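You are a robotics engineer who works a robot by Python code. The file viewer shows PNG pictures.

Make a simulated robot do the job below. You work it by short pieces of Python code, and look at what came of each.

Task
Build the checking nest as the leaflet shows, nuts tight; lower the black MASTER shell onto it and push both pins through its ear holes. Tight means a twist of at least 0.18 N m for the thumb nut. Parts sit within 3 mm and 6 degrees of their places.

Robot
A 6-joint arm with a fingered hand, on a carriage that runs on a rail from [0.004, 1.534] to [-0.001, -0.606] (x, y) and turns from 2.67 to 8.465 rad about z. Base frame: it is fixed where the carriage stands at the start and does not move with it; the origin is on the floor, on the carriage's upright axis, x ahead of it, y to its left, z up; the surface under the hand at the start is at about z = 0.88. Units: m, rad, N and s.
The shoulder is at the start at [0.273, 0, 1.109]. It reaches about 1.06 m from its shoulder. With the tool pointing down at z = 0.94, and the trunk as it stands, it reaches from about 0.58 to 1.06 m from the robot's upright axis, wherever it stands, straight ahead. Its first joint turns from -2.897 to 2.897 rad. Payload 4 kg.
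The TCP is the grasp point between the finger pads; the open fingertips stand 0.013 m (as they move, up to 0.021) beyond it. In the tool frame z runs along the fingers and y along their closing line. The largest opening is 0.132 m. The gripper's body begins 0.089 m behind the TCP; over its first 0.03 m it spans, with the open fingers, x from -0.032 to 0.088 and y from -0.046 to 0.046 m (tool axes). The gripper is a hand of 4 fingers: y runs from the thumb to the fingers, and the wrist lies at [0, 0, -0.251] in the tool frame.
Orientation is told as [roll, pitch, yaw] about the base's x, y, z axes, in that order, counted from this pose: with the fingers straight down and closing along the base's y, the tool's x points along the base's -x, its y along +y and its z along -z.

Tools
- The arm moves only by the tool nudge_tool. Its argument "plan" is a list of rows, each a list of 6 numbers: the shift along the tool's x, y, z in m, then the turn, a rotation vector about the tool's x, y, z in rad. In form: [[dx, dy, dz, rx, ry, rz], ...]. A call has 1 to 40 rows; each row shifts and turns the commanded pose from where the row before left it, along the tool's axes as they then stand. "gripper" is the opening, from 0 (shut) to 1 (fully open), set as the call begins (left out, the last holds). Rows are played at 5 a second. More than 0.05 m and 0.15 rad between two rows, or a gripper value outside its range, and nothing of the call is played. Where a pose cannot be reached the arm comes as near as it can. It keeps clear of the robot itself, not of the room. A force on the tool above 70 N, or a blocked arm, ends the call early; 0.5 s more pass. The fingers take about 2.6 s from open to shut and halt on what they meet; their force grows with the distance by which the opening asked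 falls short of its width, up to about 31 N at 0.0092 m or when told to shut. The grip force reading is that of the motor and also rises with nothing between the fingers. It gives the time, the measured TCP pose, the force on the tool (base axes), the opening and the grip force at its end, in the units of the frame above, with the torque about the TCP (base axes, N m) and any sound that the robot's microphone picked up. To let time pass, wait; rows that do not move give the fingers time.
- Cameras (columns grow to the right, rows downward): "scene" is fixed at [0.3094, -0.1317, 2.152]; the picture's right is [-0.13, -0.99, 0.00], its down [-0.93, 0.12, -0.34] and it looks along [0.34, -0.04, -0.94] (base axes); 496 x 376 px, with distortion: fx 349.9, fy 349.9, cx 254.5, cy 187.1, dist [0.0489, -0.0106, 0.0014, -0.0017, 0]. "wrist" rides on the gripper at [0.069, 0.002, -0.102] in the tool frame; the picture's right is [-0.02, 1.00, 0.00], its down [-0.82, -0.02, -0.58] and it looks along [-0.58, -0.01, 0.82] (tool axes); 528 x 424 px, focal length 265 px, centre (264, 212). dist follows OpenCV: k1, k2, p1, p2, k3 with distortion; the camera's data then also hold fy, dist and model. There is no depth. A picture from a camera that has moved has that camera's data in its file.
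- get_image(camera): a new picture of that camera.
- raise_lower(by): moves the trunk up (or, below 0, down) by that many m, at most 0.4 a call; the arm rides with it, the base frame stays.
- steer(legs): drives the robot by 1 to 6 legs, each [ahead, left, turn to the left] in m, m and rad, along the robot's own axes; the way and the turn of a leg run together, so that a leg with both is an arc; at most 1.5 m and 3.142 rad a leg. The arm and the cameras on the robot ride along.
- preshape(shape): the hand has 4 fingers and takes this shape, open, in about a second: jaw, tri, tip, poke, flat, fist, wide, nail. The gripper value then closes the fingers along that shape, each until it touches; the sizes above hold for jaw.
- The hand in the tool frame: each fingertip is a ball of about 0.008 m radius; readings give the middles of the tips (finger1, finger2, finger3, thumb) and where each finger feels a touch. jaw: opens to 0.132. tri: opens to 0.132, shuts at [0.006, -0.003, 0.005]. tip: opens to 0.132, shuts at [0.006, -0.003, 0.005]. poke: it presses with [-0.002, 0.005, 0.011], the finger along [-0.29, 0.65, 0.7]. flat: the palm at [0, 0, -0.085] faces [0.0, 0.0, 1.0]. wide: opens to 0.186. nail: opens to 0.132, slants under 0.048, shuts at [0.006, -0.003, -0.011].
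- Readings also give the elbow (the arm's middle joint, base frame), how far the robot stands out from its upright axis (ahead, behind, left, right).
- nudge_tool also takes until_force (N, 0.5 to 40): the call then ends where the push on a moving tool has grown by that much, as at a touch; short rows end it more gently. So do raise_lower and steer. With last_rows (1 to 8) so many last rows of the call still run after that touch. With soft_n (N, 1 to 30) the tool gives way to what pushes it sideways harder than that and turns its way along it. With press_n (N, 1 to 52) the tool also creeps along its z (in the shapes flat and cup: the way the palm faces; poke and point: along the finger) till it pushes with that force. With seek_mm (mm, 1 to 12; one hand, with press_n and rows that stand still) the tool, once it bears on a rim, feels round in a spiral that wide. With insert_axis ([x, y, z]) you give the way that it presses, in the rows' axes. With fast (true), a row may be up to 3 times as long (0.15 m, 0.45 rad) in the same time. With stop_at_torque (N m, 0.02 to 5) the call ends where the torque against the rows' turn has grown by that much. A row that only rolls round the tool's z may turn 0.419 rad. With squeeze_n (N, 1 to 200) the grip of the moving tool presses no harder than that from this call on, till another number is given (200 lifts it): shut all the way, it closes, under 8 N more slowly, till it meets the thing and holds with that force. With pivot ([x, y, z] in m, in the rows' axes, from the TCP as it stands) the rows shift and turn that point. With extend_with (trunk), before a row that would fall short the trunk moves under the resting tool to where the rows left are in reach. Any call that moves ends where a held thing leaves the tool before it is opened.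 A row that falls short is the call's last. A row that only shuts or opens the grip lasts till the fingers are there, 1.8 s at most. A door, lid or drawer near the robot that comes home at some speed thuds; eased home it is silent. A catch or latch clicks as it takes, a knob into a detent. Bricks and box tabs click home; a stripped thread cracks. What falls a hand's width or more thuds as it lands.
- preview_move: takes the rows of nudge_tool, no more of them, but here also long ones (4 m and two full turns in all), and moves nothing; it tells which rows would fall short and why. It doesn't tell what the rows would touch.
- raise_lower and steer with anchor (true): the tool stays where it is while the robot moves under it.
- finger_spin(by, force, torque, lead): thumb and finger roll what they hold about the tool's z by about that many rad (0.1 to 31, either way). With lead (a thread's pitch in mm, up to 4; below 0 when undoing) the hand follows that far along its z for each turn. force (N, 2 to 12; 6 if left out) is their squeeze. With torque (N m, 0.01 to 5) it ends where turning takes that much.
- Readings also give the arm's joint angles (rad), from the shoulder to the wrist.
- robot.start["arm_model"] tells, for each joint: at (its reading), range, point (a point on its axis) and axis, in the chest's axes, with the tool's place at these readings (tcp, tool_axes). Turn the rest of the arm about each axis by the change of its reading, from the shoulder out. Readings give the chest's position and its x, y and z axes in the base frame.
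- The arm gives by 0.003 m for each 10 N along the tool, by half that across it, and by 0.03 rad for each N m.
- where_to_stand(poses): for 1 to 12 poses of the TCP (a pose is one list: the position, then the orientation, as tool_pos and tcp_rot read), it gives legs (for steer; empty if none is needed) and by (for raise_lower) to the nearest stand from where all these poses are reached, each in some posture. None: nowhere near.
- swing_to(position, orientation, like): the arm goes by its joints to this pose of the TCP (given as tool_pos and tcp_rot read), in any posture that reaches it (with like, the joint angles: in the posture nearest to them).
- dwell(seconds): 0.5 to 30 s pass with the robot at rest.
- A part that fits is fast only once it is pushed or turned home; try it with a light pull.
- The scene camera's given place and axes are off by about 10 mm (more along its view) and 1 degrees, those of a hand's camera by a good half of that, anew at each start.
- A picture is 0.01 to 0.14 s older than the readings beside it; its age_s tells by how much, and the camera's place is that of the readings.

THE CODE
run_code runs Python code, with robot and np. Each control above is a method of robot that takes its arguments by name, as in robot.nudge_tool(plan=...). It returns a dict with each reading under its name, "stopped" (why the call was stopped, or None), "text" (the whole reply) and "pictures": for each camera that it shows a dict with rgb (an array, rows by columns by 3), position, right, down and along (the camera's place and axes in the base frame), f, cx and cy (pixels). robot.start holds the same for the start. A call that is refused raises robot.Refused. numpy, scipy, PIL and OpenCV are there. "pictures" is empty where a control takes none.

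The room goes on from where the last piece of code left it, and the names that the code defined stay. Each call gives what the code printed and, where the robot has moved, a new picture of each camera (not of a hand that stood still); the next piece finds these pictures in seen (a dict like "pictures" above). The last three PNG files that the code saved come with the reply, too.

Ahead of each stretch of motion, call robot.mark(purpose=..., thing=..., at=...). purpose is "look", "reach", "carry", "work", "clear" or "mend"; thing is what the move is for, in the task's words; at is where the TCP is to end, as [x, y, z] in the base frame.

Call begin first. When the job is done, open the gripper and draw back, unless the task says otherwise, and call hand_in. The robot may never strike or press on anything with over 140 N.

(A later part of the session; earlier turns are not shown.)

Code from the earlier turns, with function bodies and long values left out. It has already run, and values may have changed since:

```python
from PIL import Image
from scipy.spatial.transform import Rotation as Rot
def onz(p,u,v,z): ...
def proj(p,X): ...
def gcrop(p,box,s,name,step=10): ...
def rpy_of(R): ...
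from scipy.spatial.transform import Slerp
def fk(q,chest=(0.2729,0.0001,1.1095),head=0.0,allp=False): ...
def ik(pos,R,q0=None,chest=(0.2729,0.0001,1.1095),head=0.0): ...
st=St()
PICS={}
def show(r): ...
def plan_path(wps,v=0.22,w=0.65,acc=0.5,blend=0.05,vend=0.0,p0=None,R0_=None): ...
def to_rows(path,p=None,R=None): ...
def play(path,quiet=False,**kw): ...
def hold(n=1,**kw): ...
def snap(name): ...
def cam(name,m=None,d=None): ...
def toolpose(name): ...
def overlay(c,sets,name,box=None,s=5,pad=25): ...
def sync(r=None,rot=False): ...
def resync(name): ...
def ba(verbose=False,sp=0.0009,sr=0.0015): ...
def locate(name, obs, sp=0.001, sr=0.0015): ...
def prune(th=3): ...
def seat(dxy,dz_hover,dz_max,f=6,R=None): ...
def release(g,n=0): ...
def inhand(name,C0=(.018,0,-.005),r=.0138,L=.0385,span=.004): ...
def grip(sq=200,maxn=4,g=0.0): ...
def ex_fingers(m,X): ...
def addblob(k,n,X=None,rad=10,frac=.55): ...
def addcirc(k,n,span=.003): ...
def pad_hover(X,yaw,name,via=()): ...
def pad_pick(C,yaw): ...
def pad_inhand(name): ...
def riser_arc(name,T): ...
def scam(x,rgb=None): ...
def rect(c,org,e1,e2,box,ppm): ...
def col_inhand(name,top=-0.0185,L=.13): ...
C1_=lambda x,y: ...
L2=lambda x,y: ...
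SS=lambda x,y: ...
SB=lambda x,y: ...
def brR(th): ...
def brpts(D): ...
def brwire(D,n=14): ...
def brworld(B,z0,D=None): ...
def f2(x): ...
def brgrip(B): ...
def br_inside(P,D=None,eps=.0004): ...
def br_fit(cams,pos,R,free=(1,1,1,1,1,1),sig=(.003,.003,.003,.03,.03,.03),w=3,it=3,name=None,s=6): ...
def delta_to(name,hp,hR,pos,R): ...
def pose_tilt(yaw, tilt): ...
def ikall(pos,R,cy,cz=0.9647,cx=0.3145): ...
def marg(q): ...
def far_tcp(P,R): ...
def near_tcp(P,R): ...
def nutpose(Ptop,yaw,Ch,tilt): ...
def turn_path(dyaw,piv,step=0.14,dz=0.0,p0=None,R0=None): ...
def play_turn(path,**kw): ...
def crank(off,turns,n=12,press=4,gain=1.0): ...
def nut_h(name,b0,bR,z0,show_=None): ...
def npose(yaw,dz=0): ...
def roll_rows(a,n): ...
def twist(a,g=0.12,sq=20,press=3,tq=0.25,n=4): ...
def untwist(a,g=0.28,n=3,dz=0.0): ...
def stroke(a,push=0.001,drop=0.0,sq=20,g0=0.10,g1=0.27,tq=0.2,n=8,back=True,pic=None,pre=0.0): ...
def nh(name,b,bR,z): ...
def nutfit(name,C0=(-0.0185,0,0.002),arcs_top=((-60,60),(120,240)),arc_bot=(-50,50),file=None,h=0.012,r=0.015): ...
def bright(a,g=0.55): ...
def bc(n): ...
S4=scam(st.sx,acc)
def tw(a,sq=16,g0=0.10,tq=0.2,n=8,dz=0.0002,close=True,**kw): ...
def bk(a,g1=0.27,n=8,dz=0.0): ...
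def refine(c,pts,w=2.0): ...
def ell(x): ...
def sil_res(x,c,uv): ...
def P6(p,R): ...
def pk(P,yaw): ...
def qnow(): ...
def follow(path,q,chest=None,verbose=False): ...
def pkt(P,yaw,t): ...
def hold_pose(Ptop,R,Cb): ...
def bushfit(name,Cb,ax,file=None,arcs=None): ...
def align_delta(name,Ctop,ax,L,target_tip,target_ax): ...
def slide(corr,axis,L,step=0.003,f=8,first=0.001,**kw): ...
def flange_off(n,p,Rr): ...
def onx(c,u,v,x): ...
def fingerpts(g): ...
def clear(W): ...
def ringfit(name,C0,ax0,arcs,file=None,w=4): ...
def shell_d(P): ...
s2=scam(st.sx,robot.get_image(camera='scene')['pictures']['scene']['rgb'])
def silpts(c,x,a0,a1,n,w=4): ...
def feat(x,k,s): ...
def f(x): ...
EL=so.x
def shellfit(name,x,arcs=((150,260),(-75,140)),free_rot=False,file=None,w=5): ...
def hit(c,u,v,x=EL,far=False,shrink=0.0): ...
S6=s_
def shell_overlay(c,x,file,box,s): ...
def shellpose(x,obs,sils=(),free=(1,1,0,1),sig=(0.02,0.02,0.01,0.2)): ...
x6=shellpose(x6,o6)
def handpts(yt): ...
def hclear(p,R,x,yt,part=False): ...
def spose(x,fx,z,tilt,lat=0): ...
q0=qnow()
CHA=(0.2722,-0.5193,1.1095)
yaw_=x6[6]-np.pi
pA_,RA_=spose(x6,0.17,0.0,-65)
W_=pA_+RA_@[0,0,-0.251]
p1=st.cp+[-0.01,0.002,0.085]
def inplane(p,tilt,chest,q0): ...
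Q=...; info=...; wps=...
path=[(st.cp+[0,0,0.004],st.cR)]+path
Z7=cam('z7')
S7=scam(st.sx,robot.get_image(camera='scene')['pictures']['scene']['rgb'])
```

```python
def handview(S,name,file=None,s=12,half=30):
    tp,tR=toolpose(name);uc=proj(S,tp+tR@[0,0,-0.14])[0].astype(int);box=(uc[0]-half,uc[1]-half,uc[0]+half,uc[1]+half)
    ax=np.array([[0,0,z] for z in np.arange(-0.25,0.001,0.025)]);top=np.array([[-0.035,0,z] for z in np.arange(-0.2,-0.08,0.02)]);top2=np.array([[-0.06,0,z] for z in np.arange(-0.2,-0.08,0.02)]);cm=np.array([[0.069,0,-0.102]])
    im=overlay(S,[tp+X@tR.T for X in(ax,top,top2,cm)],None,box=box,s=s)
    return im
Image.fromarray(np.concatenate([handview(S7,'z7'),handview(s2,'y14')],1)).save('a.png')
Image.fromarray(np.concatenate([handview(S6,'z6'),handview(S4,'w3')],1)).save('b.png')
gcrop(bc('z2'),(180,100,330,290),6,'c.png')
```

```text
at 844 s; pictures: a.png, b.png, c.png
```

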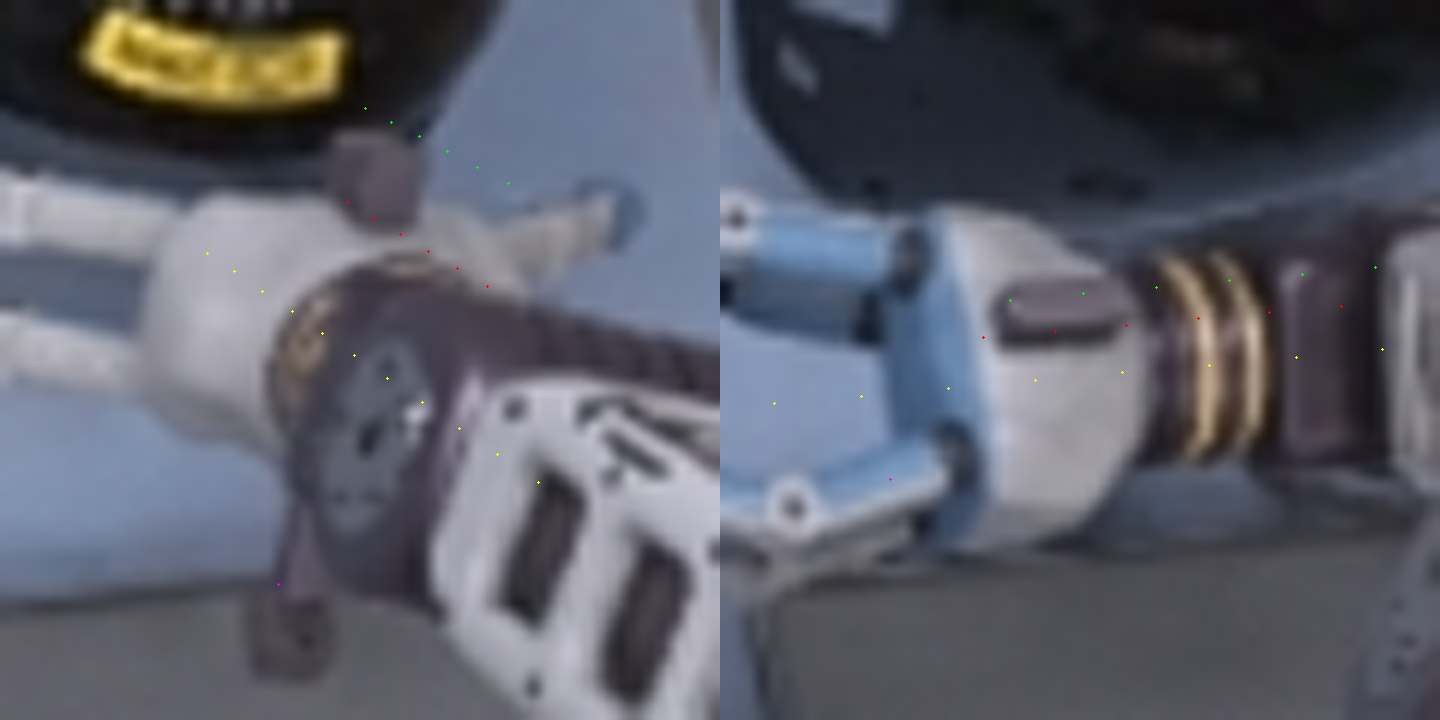

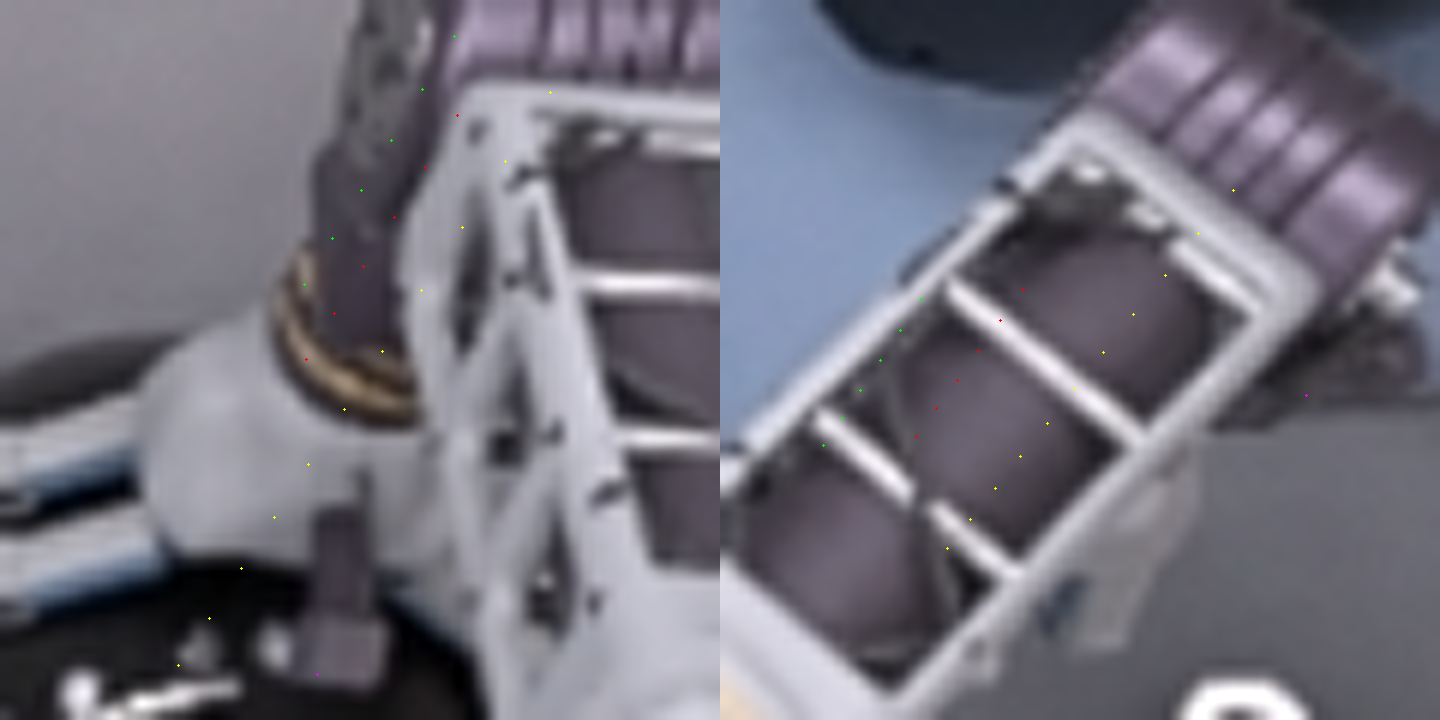

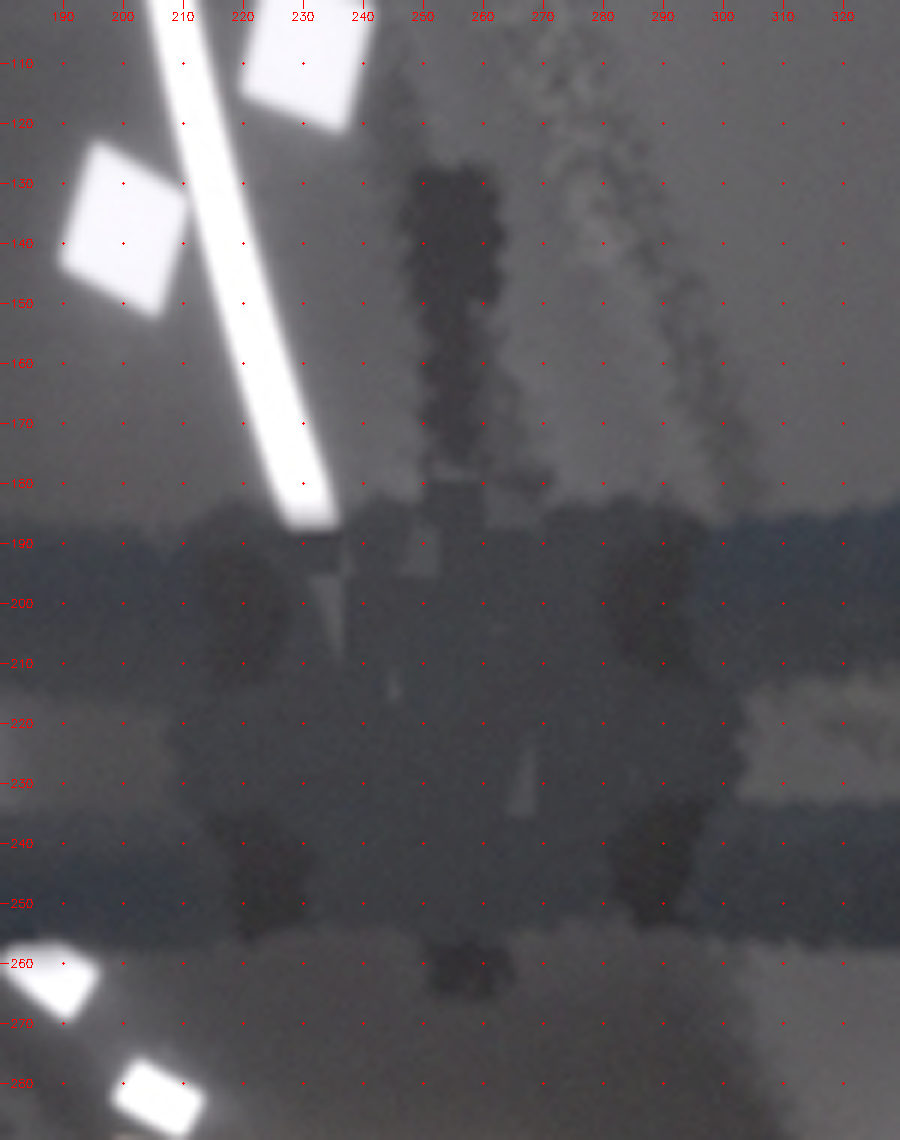

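```python
f3=lambda x,y:(x/3-0.33,y/3-0.33)
o7=[('lb',1,Z7,*f3(608,713)),('lt',1,Z7,*f3(626,795)),('lb',-1,Z7,*f3(938,714)),('lt',-1,Z7,*f3(918,794)),('j',1,Z7,*f3(559,224)),('j',-1,Z7,*f3(987,234)),('e',1,Z7,*f3(488,516)),('e',-1,Z7,*f3(1051,519))]
x7=shellpose(x6,o7,[(Z7,silpts(Z7,x6,5,175,1,3)),(S7,silpts(S7,x6,170,380,1,2))])
print('brow',[hit(Z7,*f3(*p_),x=x7).round(4).tolist() for p_ in[(772,589),(690,588),(860,588),(600,586)]])
print('ear',[ (ell(x7)[2].T@(onz(Z7,*f3(488,v_),x7[2]-0.0377)-x7[:3])).round(3) for v_ in(516,)], 'hole px',(553-480)/3, 'mm',(553-480)/3/265*np.linalg.norm(feat(x7,'e',1)-Z7['position'])*0.93)
ent=[(0.125,-0.010,-68),(0.09,-0.020,-80),(0.055,-0.0205,-90),(-0.018,-0.0205,-90),(-0.034,-0.004,-94),(-0.034,0.010,-98)]
for q in ent: print(q,np.round(hclear(*spose(x7,*q),x7,0.04),3))
pA_,RA_=spose(x7,0.16,0.003,-60);qA_,e=ik(pA_,RA_,np.array([0.19,0.42,2.48,0,-0.81,-1.57]),chest=CHA);print(qA_,e)
q0=qnow()
for t in np.linspace(0,1,5):
    p_,R_=fk(q0+(qA_-q0)*t,CHA);print(p_.round(3),np.round(hclear(p_,R_,x7,0.101),3))
```

```text
shell [ 0.9726 -0.6641  0.9949] head 166.1 res [-0.4 -0.2 -0.1 -1.1 -0.  -0.4  0.1 -1.  -1.7 -0.8  1.4 -1.   0.4 -1.4 -1.7 -0.7] med 0.27
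brow [[0.125, 0.0005, 0.0376], [0.1235, 0.0175, 0.037], [0.1235, -0.0179, 0.0367], [0.1182, 0.0372, 0.0347]]
ear [array([-0.005,  0.109, -0.038])] hole px 24.333333333333332 mm 0.027878962924696556
(0.125, -0.01, -68) [0.013 0.07  0.94  0.079]
(0.09, -0.02, -80) [0.008 0.046 0.904 0.049]
(0.055, -0.0205, -90) [0.005 0.024 0.884 0.036]
(-0.018, -0.0205, -90) [ 0.029 -0.007  0.884  0.069]
(-0.034, -0.004, -94) [0.04  0.004 0.894 0.08 ]
(-0.034, 0.01, -98) [0.039 0.007 0.901 0.081]
[ 0.1606  0.4233  2.4805  0.0983 -0.8105 -1.5975] 4.217512749452928e-10
[ 0.814 -0.62   1.052] [0.06  0.112 1.039 0.137]
[ 0.821 -0.625  1.032] [0.053 0.098 1.016 0.115]
[ 0.824 -0.627  1.016] [0.051 0.092 0.998 0.098]
[ 0.823 -0.628  1.005] [0.053 0.093 0.985 0.086]
[ 0.817 -0.626  0.998] [0.059 0.101 0.971 0.08 ]
at 844 s; pictures: none, as the robot has not moved
```

```python
r=robot.swing_to(position=pA_.tolist(),orientation=[float(v) for v in rpy_of(RA_)],like=[0.16,0.423,0.0,2.48,0.098,-0.81,-1.598]);st.last=r;show(r);print(qnow())
st.cp,st.cR=pA_.copy(),RA_.copy()
pB_,RB_=spose(x7,0.135,-0.008,-69)
sl=Slerp([0,1],Rot.from_matrix(np.array([RA_,RB_])));ts=np.linspace(0,1,13)[1:]**1.3
r=play([(pA_+(pB_-pA_)*t,sl(t).as_matrix()) for t in ts],gripper=0.06,squeeze_n=200);print(r['fingertips'])
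snap('z8');Z8=cam('z8');tp,tR=toolpose('z8');print(tp-st.cp,Rot.from_matrix(tR@st.cR.T).as_rotvec())
shell_overlay(Z8,x7,'a.png',(0,0,528,424),3)
```

```text
t 845.8 pos [0.8166, -0.6258, 0.998] rot [0.002, -1.05, -0.247] F [-0.2, 0.0, 0.7] T [0.0, -0.02, -0.01] w 0.1848 gf 0.1 stop None
[ 0.148  0.422  2.48   0.101 -0.812 -1.597]
t 848.6 pos [0.8411, -0.6308, 0.9874] rot [0.012, -1.201, -0.252] F [-0.2, -0.3, -0.7] T [0.0, 0.02, 0.01] w 0.0261 gf 0.1 stop None
    joints allow a turn about the tool's z of: [4.538, -1.396]
[[0.0173, 0.0166, 0.0057], [-0.018, 0.0163, 0.0059], [-0.0183, -0.0164, 0.005], [0.0191, -0.0271, 0.0068]]
[-0.0017  0.0007  0.0015] [0.0049 0.0034 0.0013]
a.png box (0, 0, 528, 424) s 3
at 849 s; pictures: scene, wrist, a.png
```

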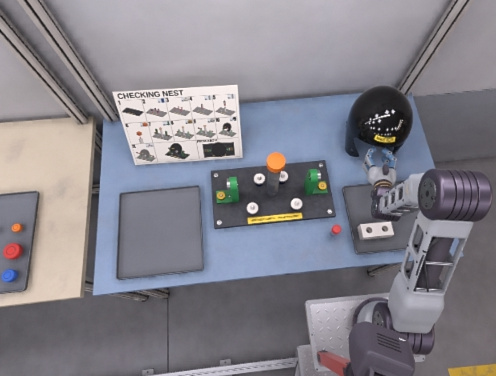

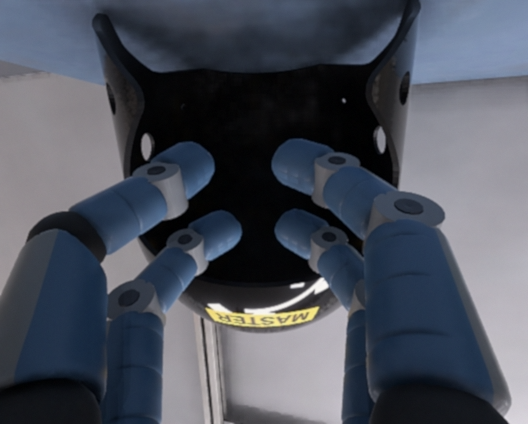

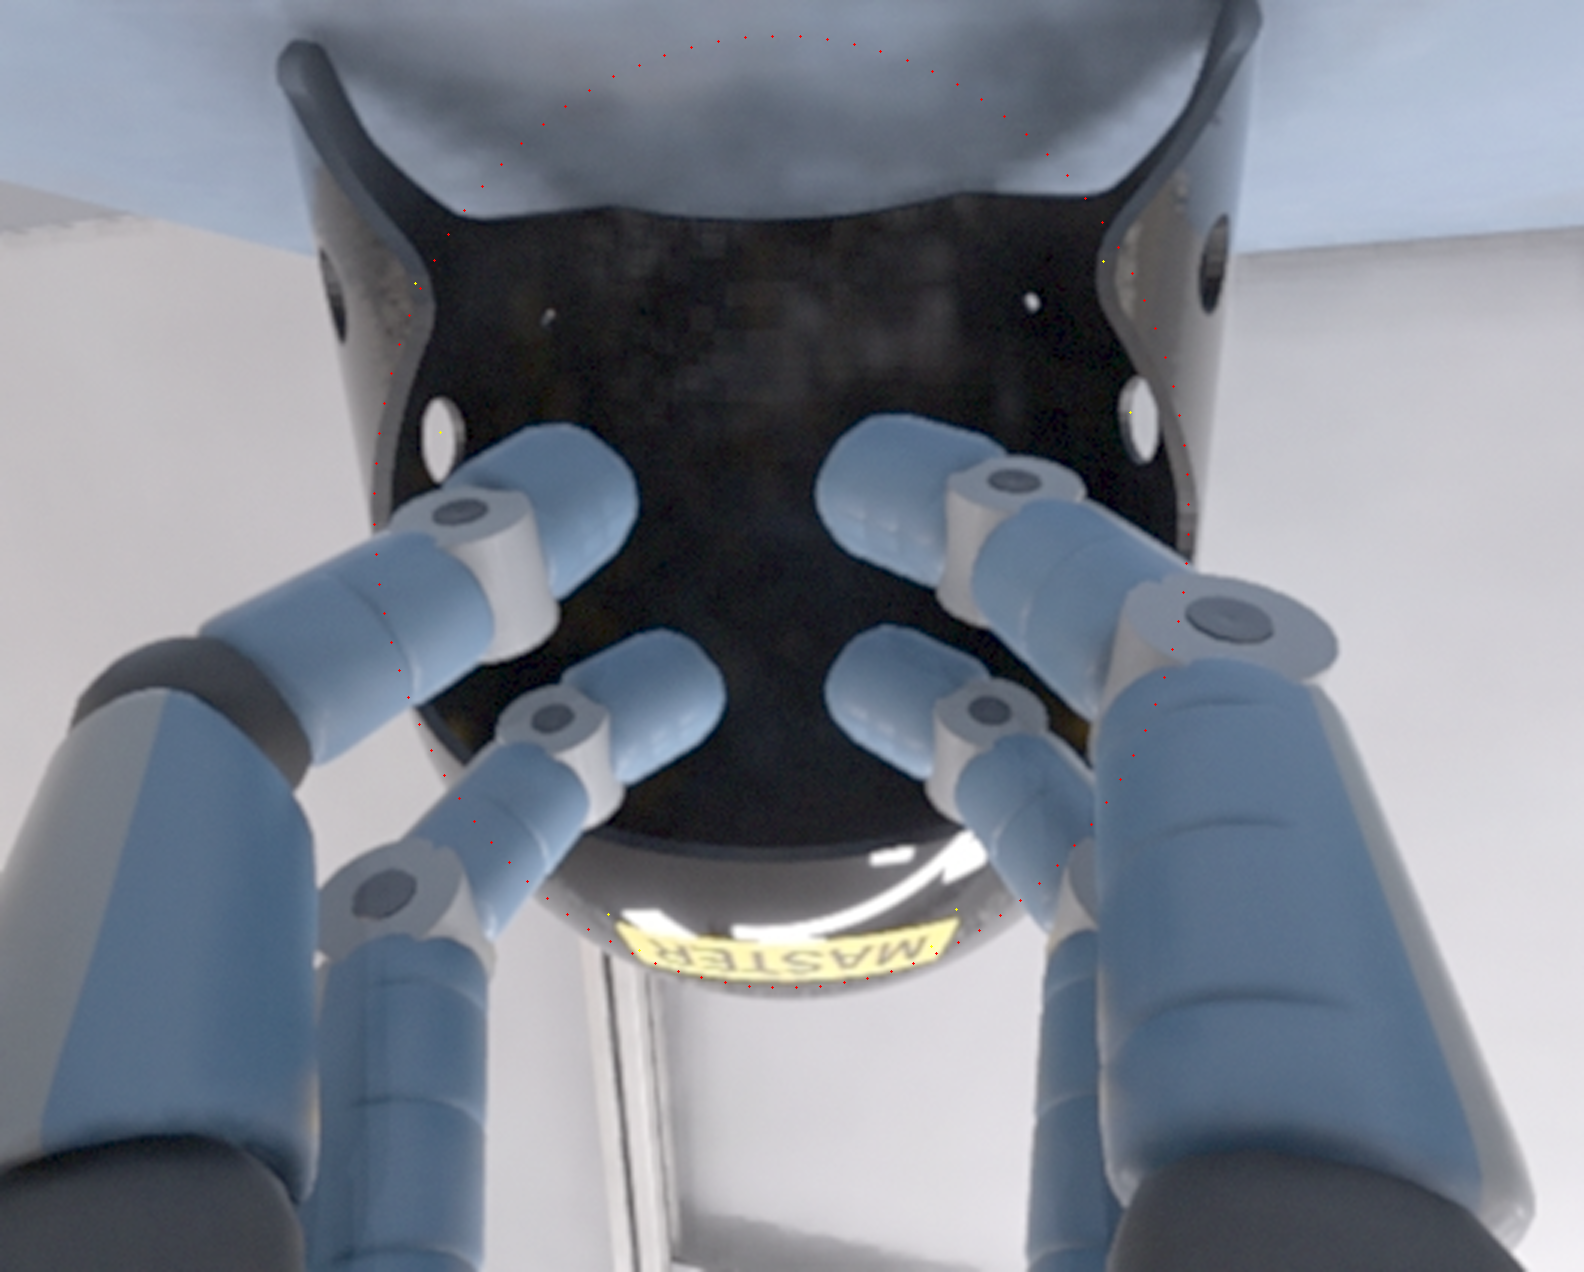

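```python
o8=[('lb',1,Z8,*f3(616,921)),('lb',-1,Z8,*f3(960,918)),('j',1,Z8,*f3(424,285)),('j',-1,Z8,*f3(1107,262)),('e',1,Z8,*f3(438,438)),('e',-1,Z8,*f3(1143,420))]
x8=shellpose(x7,o8,free=(1,1,1,1),sig=(0.002,0.003,0.002,0.01))
off=st.cp-tp;dRo=st.cR@tR.T
def cmd(p_,R_): return (p_+off,dRo@R_)
ent=[(0.095,-0.0195,-79),(0.055,-0.0205,-90),(-0.018,-0.0205,-90),(-0.032,-0.006,-93),(-0.034,0.008,-97)]
wps=[cmd(*spose(x8,*q)) for q in ent]
path=plan_path(wps,v=0.035,w=0.25,acc=0.3,blend=0.012);print(len(path),follow(path,qnow(),CHA)[1])
r=play(path,until_force=4);print(r['fingertips'])
snap('z9');Z9=cam('z9');tp,tR=toolpose('z9');print(tp,tp-st.cp)
S9=scam(st.sx,robot.get_image(camera='scene')['pictures']['scene']['rgb']);shell_overlay(S9,x7,'b.png',(325,65,445,185),8)
Image.fromarray(bright(PICS['z9']['rgb'],0.4)).resize((1056,848),Image.BICUBIC).save('a.png')
```

```text
shell [ 0.9719 -0.6627  0.9957] head 166.2 res [-1.3 -0.2  0.7 -0.8 -1.3  0.8  1.9  0.9  1.8 -1.2 -2.7 -1.7] med 0.88
28 {'err': np.float64(0.0), 'marg': [2.68, 1.11, 0.12, 2.78, 0.48, 1.41], 'step': np.float64(0.04), 'j5min': np.float64(1.12)}
t 856.9 pos [1.0045, -0.6711, 1.0035] rot [-3.102, -1.443, 2.858] F [0.5, -0.8, -0.1] T [-0.04, 0.06, 0.02] w 0.0095 gf 0.1 stop None
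    joints allow a turn about the tool's z of: [4.538, -1.396]
[[0.0176, 0.0126, 0.0054], [-0.018, 0.0137, 0.0053], [-0.0173, -0.0131, 0.0062], [0.0187, -0.0133, 0.006]]
[ 1.0042 -0.6719  1.0024] [-0.0023 -0.0004  0.0002]
b.png box (325, 65, 445, 185) s 8
at 857 s; pictures: scene, wrist, b.png, a.png
```

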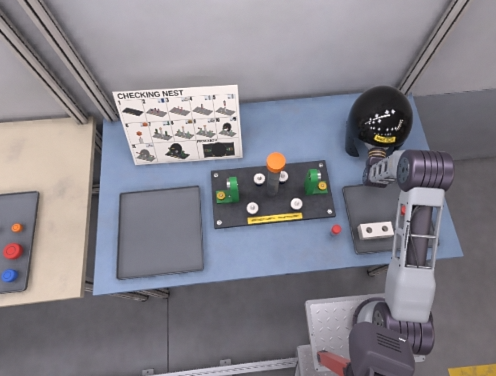

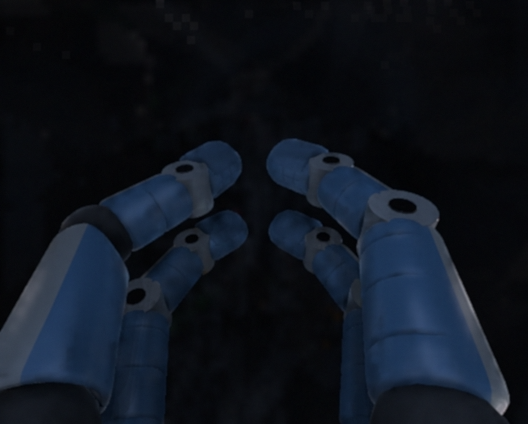

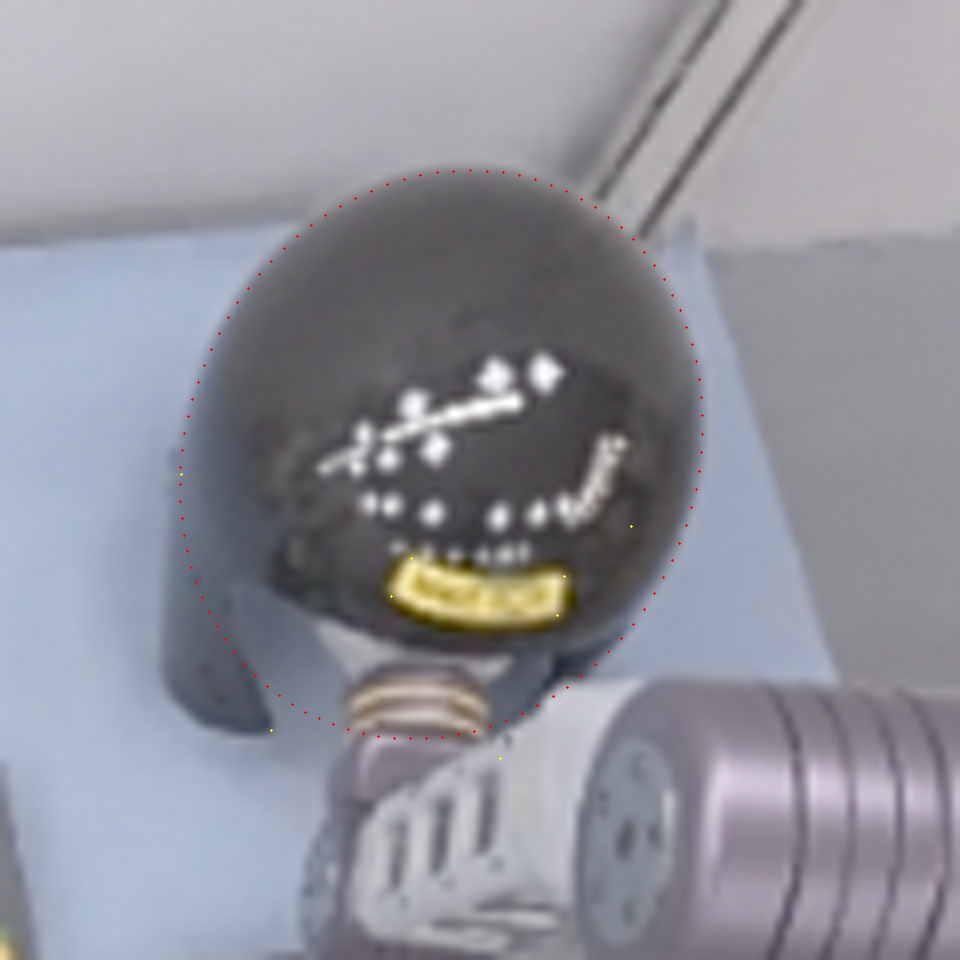

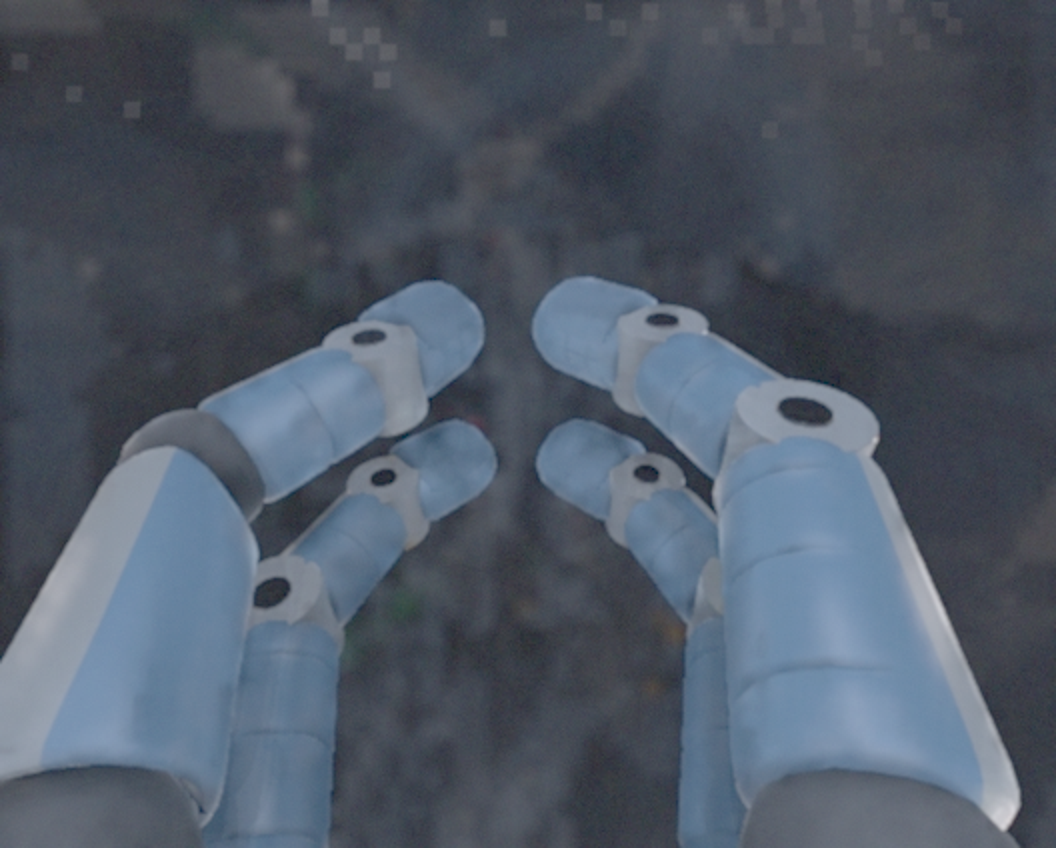

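```python
F0=np.array(robot.dwell(seconds=0.5)['contact_force']) if False else np.array([0,0,0.])
off=st.cp-(tp+np.array(st.last['tool_pos']))/2
pg,Rg_=spose(x7,-0.034,0.015,-94);pg=pg+off;Rg_=dRo@Rg_
sl=Slerp([0,1],Rot.from_matrix(np.array([st.cR,Rg_])));p0=st.cp.copy()
path=[(p0+(pg-p0)*t,sl(t).as_matrix()) for t in np.linspace(0,1,7)[1:]]+[(pg,Rg_)]*3
r=play(path,gripper=1.0);print(r['fingertips'])
if r['grip_width']<0.16: r=hold(2);print(r['fingertips'])
snap('z10')
S10=scam(st.sx,robot.get_image(camera='scene')['pictures']['scene']['rgb']);shell_overlay(S10,x7,'b.png',(325,65,445,185),8)
Image.fromarray(bright(PICS['z10']['rgb'],0.4)).resize((1056,848),Image.BICUBIC).save('a.png')
```

```text
t 859.2 pos [1.0091, -0.6726, 1.0094] rot [-3.056, -1.491, 2.812] F [0.0, -0.2, -0.1] T [-0.01, 0.03, 0.02] w 0.1362 gf 0.0 stop None
    mean force: [-0.01, -0.02, 0.38]
    joints allow a turn about the tool's z of: [4.538, -1.396]
[[0.0177, 0.0798, 0.0022], [-0.0185, 0.0802, 0.0013], [-0.0175, -0.0791, 0.0019], [0.0191, -0.08, 0.0019]]
t 860.1 pos [1.0088, -0.6722, 1.0092] rot [-3.055, -1.491, 2.811] F [-1.6, 1.1, -1.4] T [0.04, -0.04, 0.03] w 0.1798 gf 0.1 stop None
    mean force: [-0.75, 0.63, -0.16]
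    touch: [[0.0227, 0.105, -0.0035], [-0.0232, 0.1006, -0.0019], [-0.0221, -0.0995, -0.0004], [0.0239, -0.1034, -0.0059]]
    joints allow a turn about the tool's z of: [4.538, -1.396]
[[0.0178, 0.096, -0.0082], [-0.0181, 0.0931, -0.0057], [-0.0178, -0.0918, -0.0049], [0.0186, -0.0965, -0.0109]]
b.png box (325, 65, 445, 185) s 8
at 860 s; pictures: scene, wrist, b.png, a.png
```

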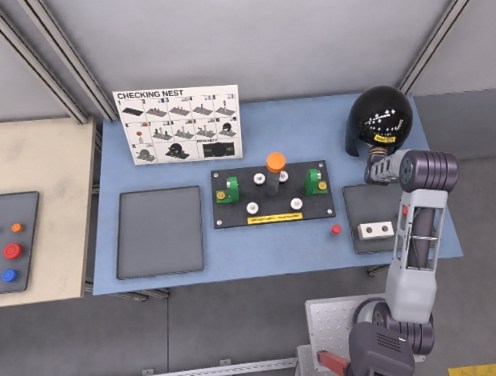

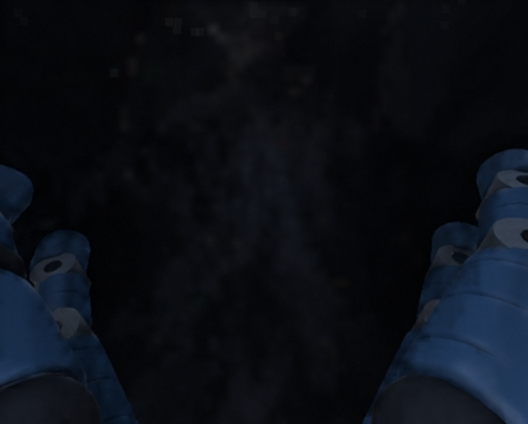

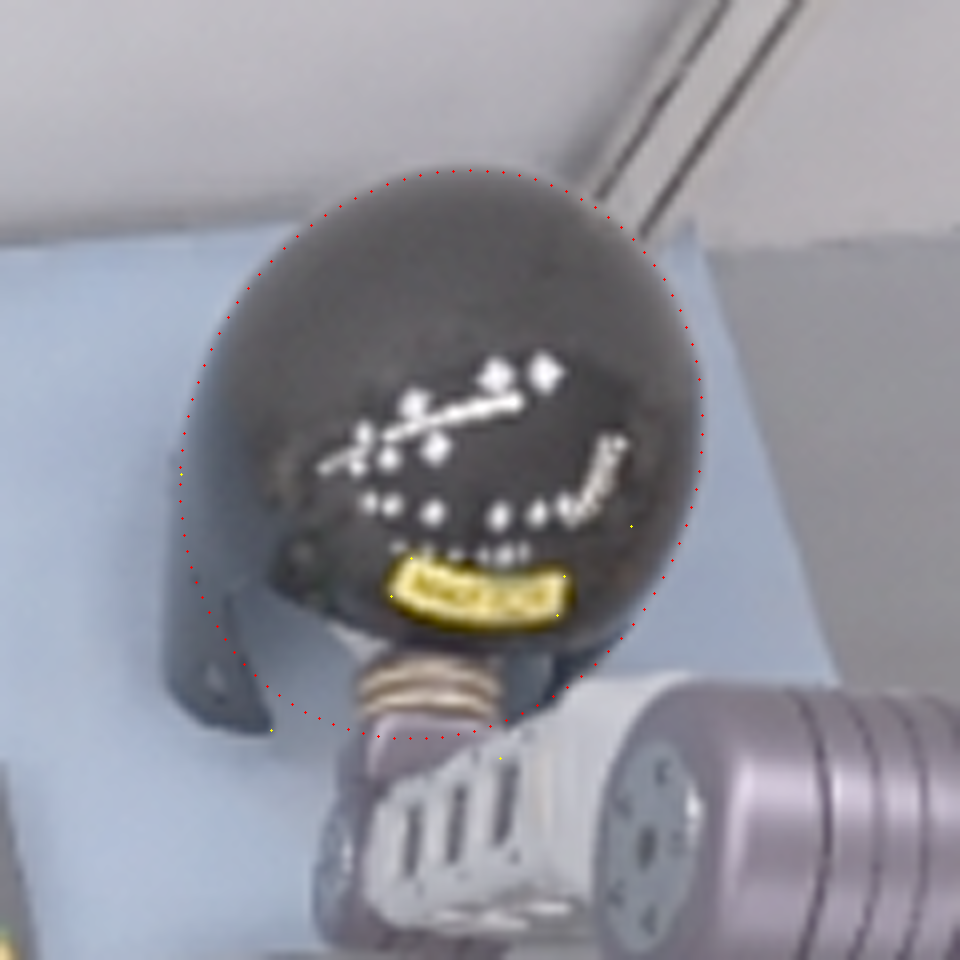

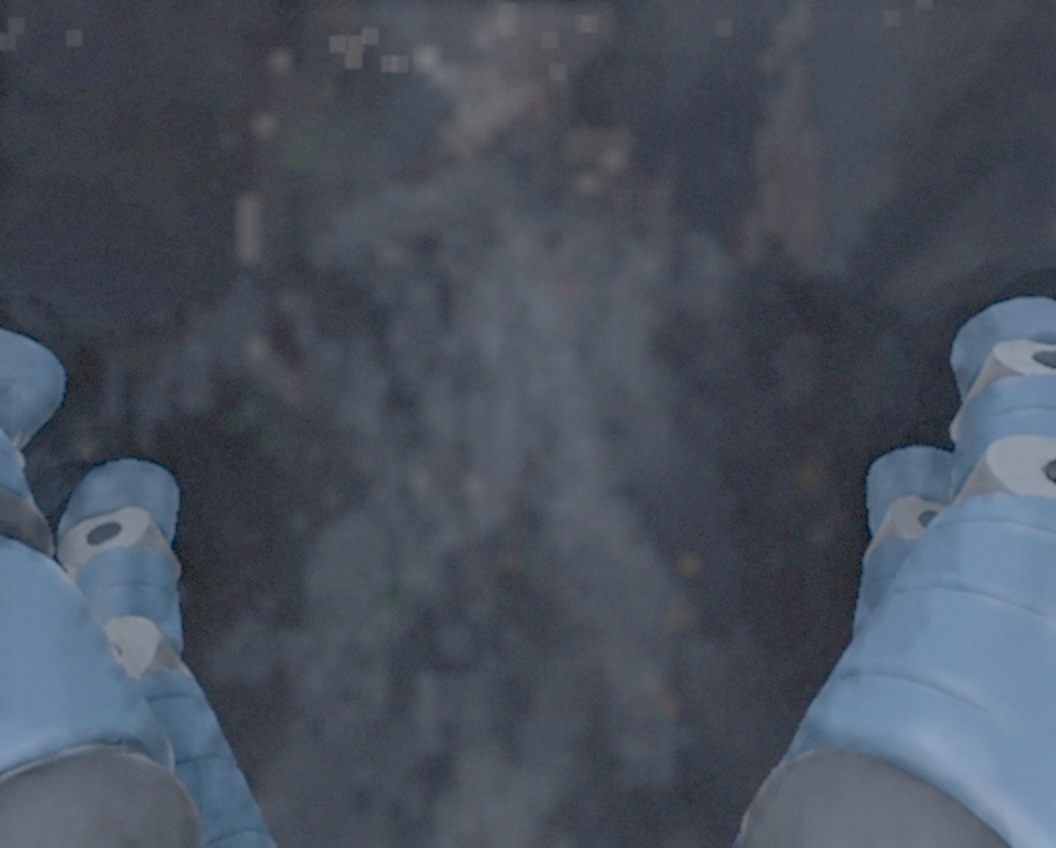

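```python
robot.mark(purpose='carry',thing='MASTER shell',at=[0.803,-0.238,1.076])
tp0,tR0=toolpose('z10')
r=play([(st.cp+[0,0,0.003*k],st.cR) for k in range(1,7)]+[(st.cp+[0,0,0.018],st.cR)]*3);print(r['fingertips'])
snap('z11');tp,tR=toolpose('z11');print('hand moved',tp-tp0,Rot.from_matrix(tR@tR0.T).as_rotvec())
S11=scam(st.sx,robot.get_image(camera='scene')['pictures']['scene']['rgb']);xl=x7.copy();xl[:3]+=tp-tp0
shell_overlay(S11,xl,'b.png',(325,65,445,185),8)
```

```text
t 862.6 pos [1.0069, -0.6713, 1.0263] rot [-3.062, -1.492, 2.817] F [0.0, -0.7, -6.4] T [-0.01, -0.12, -0.01] w 0.1839 gf 0.2 stop None
    mean force: [-0.15, -0.1, -6.25]
    touch: [[0.0232, 0.1022, -0.0023], [-0.0223, 0.0989, -0.0002], [-0.0234, -0.1025, -0.0019], [0.0225, -0.1058, -0.0072]]
    joints allow a turn about the tool's z of: [4.538, -1.396]
[[0.0182, 0.0949, -0.0048], [-0.0186, 0.0909, -0.0029], [-0.0182, -0.0932, -0.0043], [0.019, -0.0975, -0.0116]]
hand moved [0.0006 0.0003 0.0159] [-0.0013 -0.0022  0.    ]
b.png box (325, 65, 445, 185) s 8
at 863 s; pictures: scene, wrist, b.png
```

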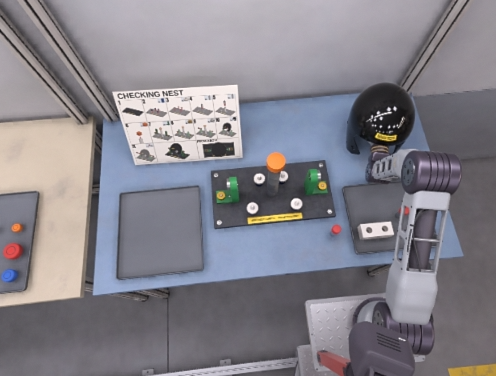

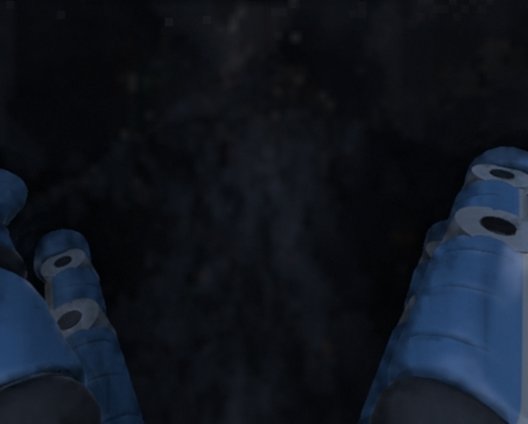

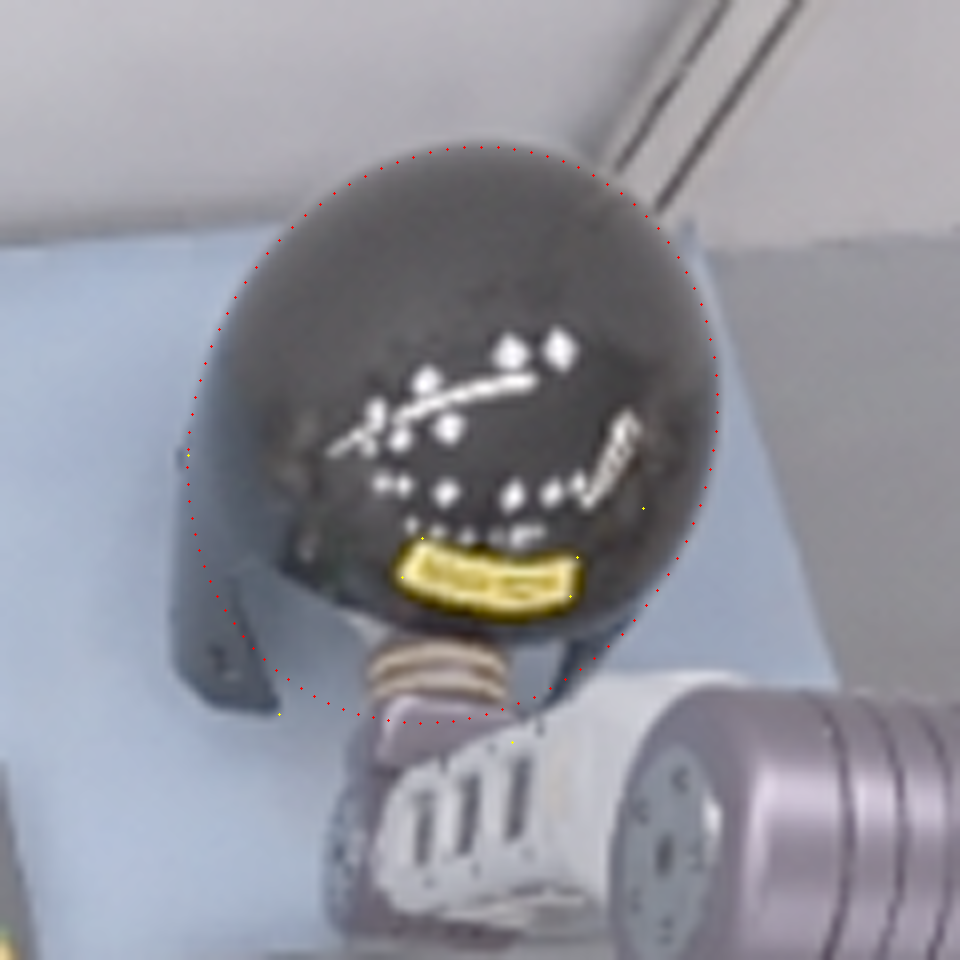

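```python
def shell_in_tool(x,tp,tR): C,a,R=ell(x);return tR.T@(C-tp),tR.T@R
tpm=(tp0+PICS['z10']['tp'])/2
Ct_,Rt_=shell_in_tool(x7,tpm,tR0);print('shell centre in tool',Ct_)
XN=x7.copy();XN[6]=np.radians(179.75);XN[:3]=np.array([0.7697,-0.2382,1.0235])-Rot.from_euler('z',XN[6]).as_matrix()@(EL[17:20]*[1,0,1]);print('seat centre',XN[:3])
def tool_for(C,head): Rs_=Rot.from_euler('z',head).as_matrix();R=Rs_@Rt_.T;return np.array(C)-R@Ct_,R
off=st.cp-(tp+PICS['z11']['tp'])/2;dRo=st.cR@tR.T;print(off,Rot.from_matrix(dRo).as_rotvec())
def cmd(p_,R_): return (p_+off,dRo@R_)
C0=xl[:3];zc=1.178+0.115+0.025
wps=[cmd(*tool_for(C0+[-0.01,0.005,0.14],x7[6])),cmd(*tool_for([0.86,-0.50,zc],np.radians(173))),cmd(*tool_for([XN[0],XN[1],zc],XN[6])),cmd(*tool_for([XN[0],XN[1],1.23],XN[6]))]
path=plan_path(wps[:3],v=0.16,w=0.4,acc=0.25,blend=0.07)
pathd=plan_path([cmd(*tool_for(XN[:3],XN[6]))],p0=path[-1][0],R0_=path[-1][1])
Q,info=follow(path+pathd,qnow(),CHA);print(info,len(path));print(Q[::4].round(2))
for p_,R_ in path[::2]:
    Cc=p_-off+R_@Ct_;print(Cc.round(3),'rim z',round(Cc[2]-0.115,3),'to column',round(np.hypot(Cc[0]-0.77,Cc[1]+0.238),3))
print(robot.preview_move(plan=to_rows(path+pathd)[:40])['text'])
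```

```text
shell centre in tool [ 0.0115 -0.0004 -0.0372]
seat centre [ 0.7688 -0.2382  1.0612]
[ 0.0005 -0.0006  0.0015] [ 0.0024  0.0034 -0.0014]
{'err': np.float64(0.0), 'marg': [2.08, 1.21, 0.26, 1.91, 0.5, 0.75], 'step': np.float64(0.09), 'j5min': np.float64(0.84)} 25
[[ 0.18  0.87  1.97  0.06 -1.35 -1.6 ]
 [ 0.18  0.7   2.01  0.07 -1.22 -1.6 ]
 [ 0.12  0.44  2.1   0.11 -1.05 -1.63]
 [-0.02  0.2   2.2   0.22 -0.91 -1.73]
 [-0.25  0.05  2.24  0.47 -0.85 -1.92]
 [-0.55  0.05  2.23  0.76 -0.96 -2.12]
 [-0.77  0.11  2.17  0.94 -1.05 -2.24]
 [-0.78  0.22  2.24  0.87 -1.18 -2.08]
 [-0.78  0.57  2.31  0.79 -1.46 -1.76]]
[ 0.972 -0.663  1.016] rim z 0.901 to column 0.471
[ 0.969 -0.662  1.054] rim z 0.939 to column 0.469
[ 0.964 -0.657  1.114] rim z 0.999 to column 0.462
[ 0.95  -0.638  1.166] rim z 1.051 to column 0.439
[ 0.927 -0.603  1.21 ] rim z 1.095 to column 0.397
[ 0.902 -0.564  1.25 ] rim z 1.135 to column 0.352
[ 0.877 -0.525  1.289] rim z 1.174 to column 0.306
[ 0.854 -0.478  1.313] rim z 1.198 to column 0.254
[ 0.833 -0.422  1.318] rim z 1.203 to column 0.195
[ 0.813 -0.364  1.318] rim z 1.203 to column 0.133
[ 0.793 -0.306  1.318] rim z 1.203 to column 0.072
[ 0.775 -0.256  1.318] rim z 1.203 to column 0.018
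[ 0.769 -0.238  1.318] rim z 1.203 to column 0.001
every row is in reach
fingertips at the last pose, as now bent (base frame): [[0.802, -0.144, 1.058], [0.801, -0.148, 1.094], [0.799, -0.332, 1.094], [0.794, -0.337, 1.058]]
at 863 s; pictures: scene, wrist
```

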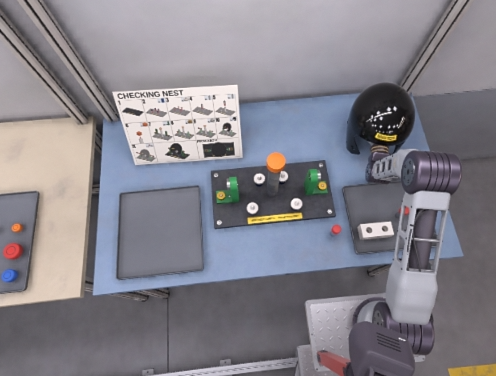

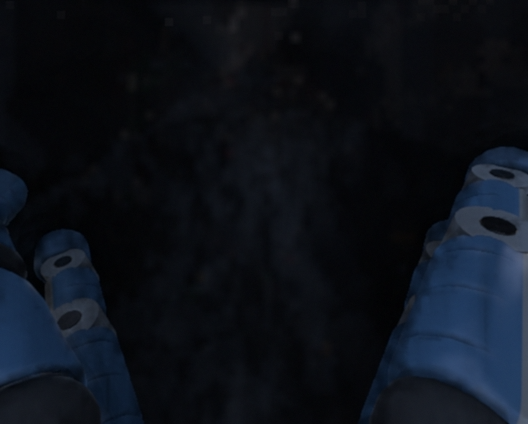

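```python
wps[3]=cmd(*tool_for([XN[0],XN[1],1.25],XN[6]))
path=plan_path(wps[:3],v=0.15,w=0.4,acc=0.22,blend=0.07)
path+=plan_path([wps[3]],v=0.1,acc=0.22,p0=path[-1][0],R0_=path[-1][1])
r=play(path);print(r['fingertips'])
snap('z12');tp,tR=toolpose('z12')
S12=scam(st.sx,robot.get_image(camera='scene')['pictures']['scene']['rgb'])
def shell_from_tool(tp,tR):
    x=x7.copy();x[:3]=tp+tR@Ct_;e=Rot.from_matrix(tR@Rt_).as_euler('ZYX');x[6]=e[0];x[7]=e[1];return x,e[2]
xl,rl=shell_from_tool(tp,tR);print(xl[:3],np.degrees([xl[6],xl[7],rl]))
u,v=proj(S12,xl[:3])[0].astype(int);shell_overlay(S12,xl,'b.png',(u-60,v-60,u+60,v+60),8);print(u,v)
Image.fromarray(bright(PICS['z12']['rgb'],0.5)).resize((1056,848),Image.BICUBIC).save('a.png')
```

```text
t 869.5 pos [0.8046, -0.2376, 1.2657] rot [-3.102, -1.497, 3.098] F [0.0, 0.1, -4.9] T [-0.02, -0.14, -0.01] w 0.1813 gf 0.0 stop None
    touch: [[0.0222, 0.1043, -0.004], [-0.0233, 0.0993, -0.0004], [-0.0231, -0.1013, -0.0017], [0.0228, -0.105, -0.0071]]
    joints allow a turn about the tool's z of: [5.061, -0.873]
[[0.018, 0.0954, -0.0055], [-0.0187, 0.0922, -0.0033], [-0.0182, -0.0932, -0.0043], [0.0197, -0.0982, -0.0123]]
[ 0.7686 -0.2383  1.2512] [179.7805  -0.2872  -0.1803]
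b.png box (np.int64(217), np.int64(90), np.int64(337), np.int64(210)) s 8
277 150
at 869 s; pictures: scene, wrist, b.png, a.png
```

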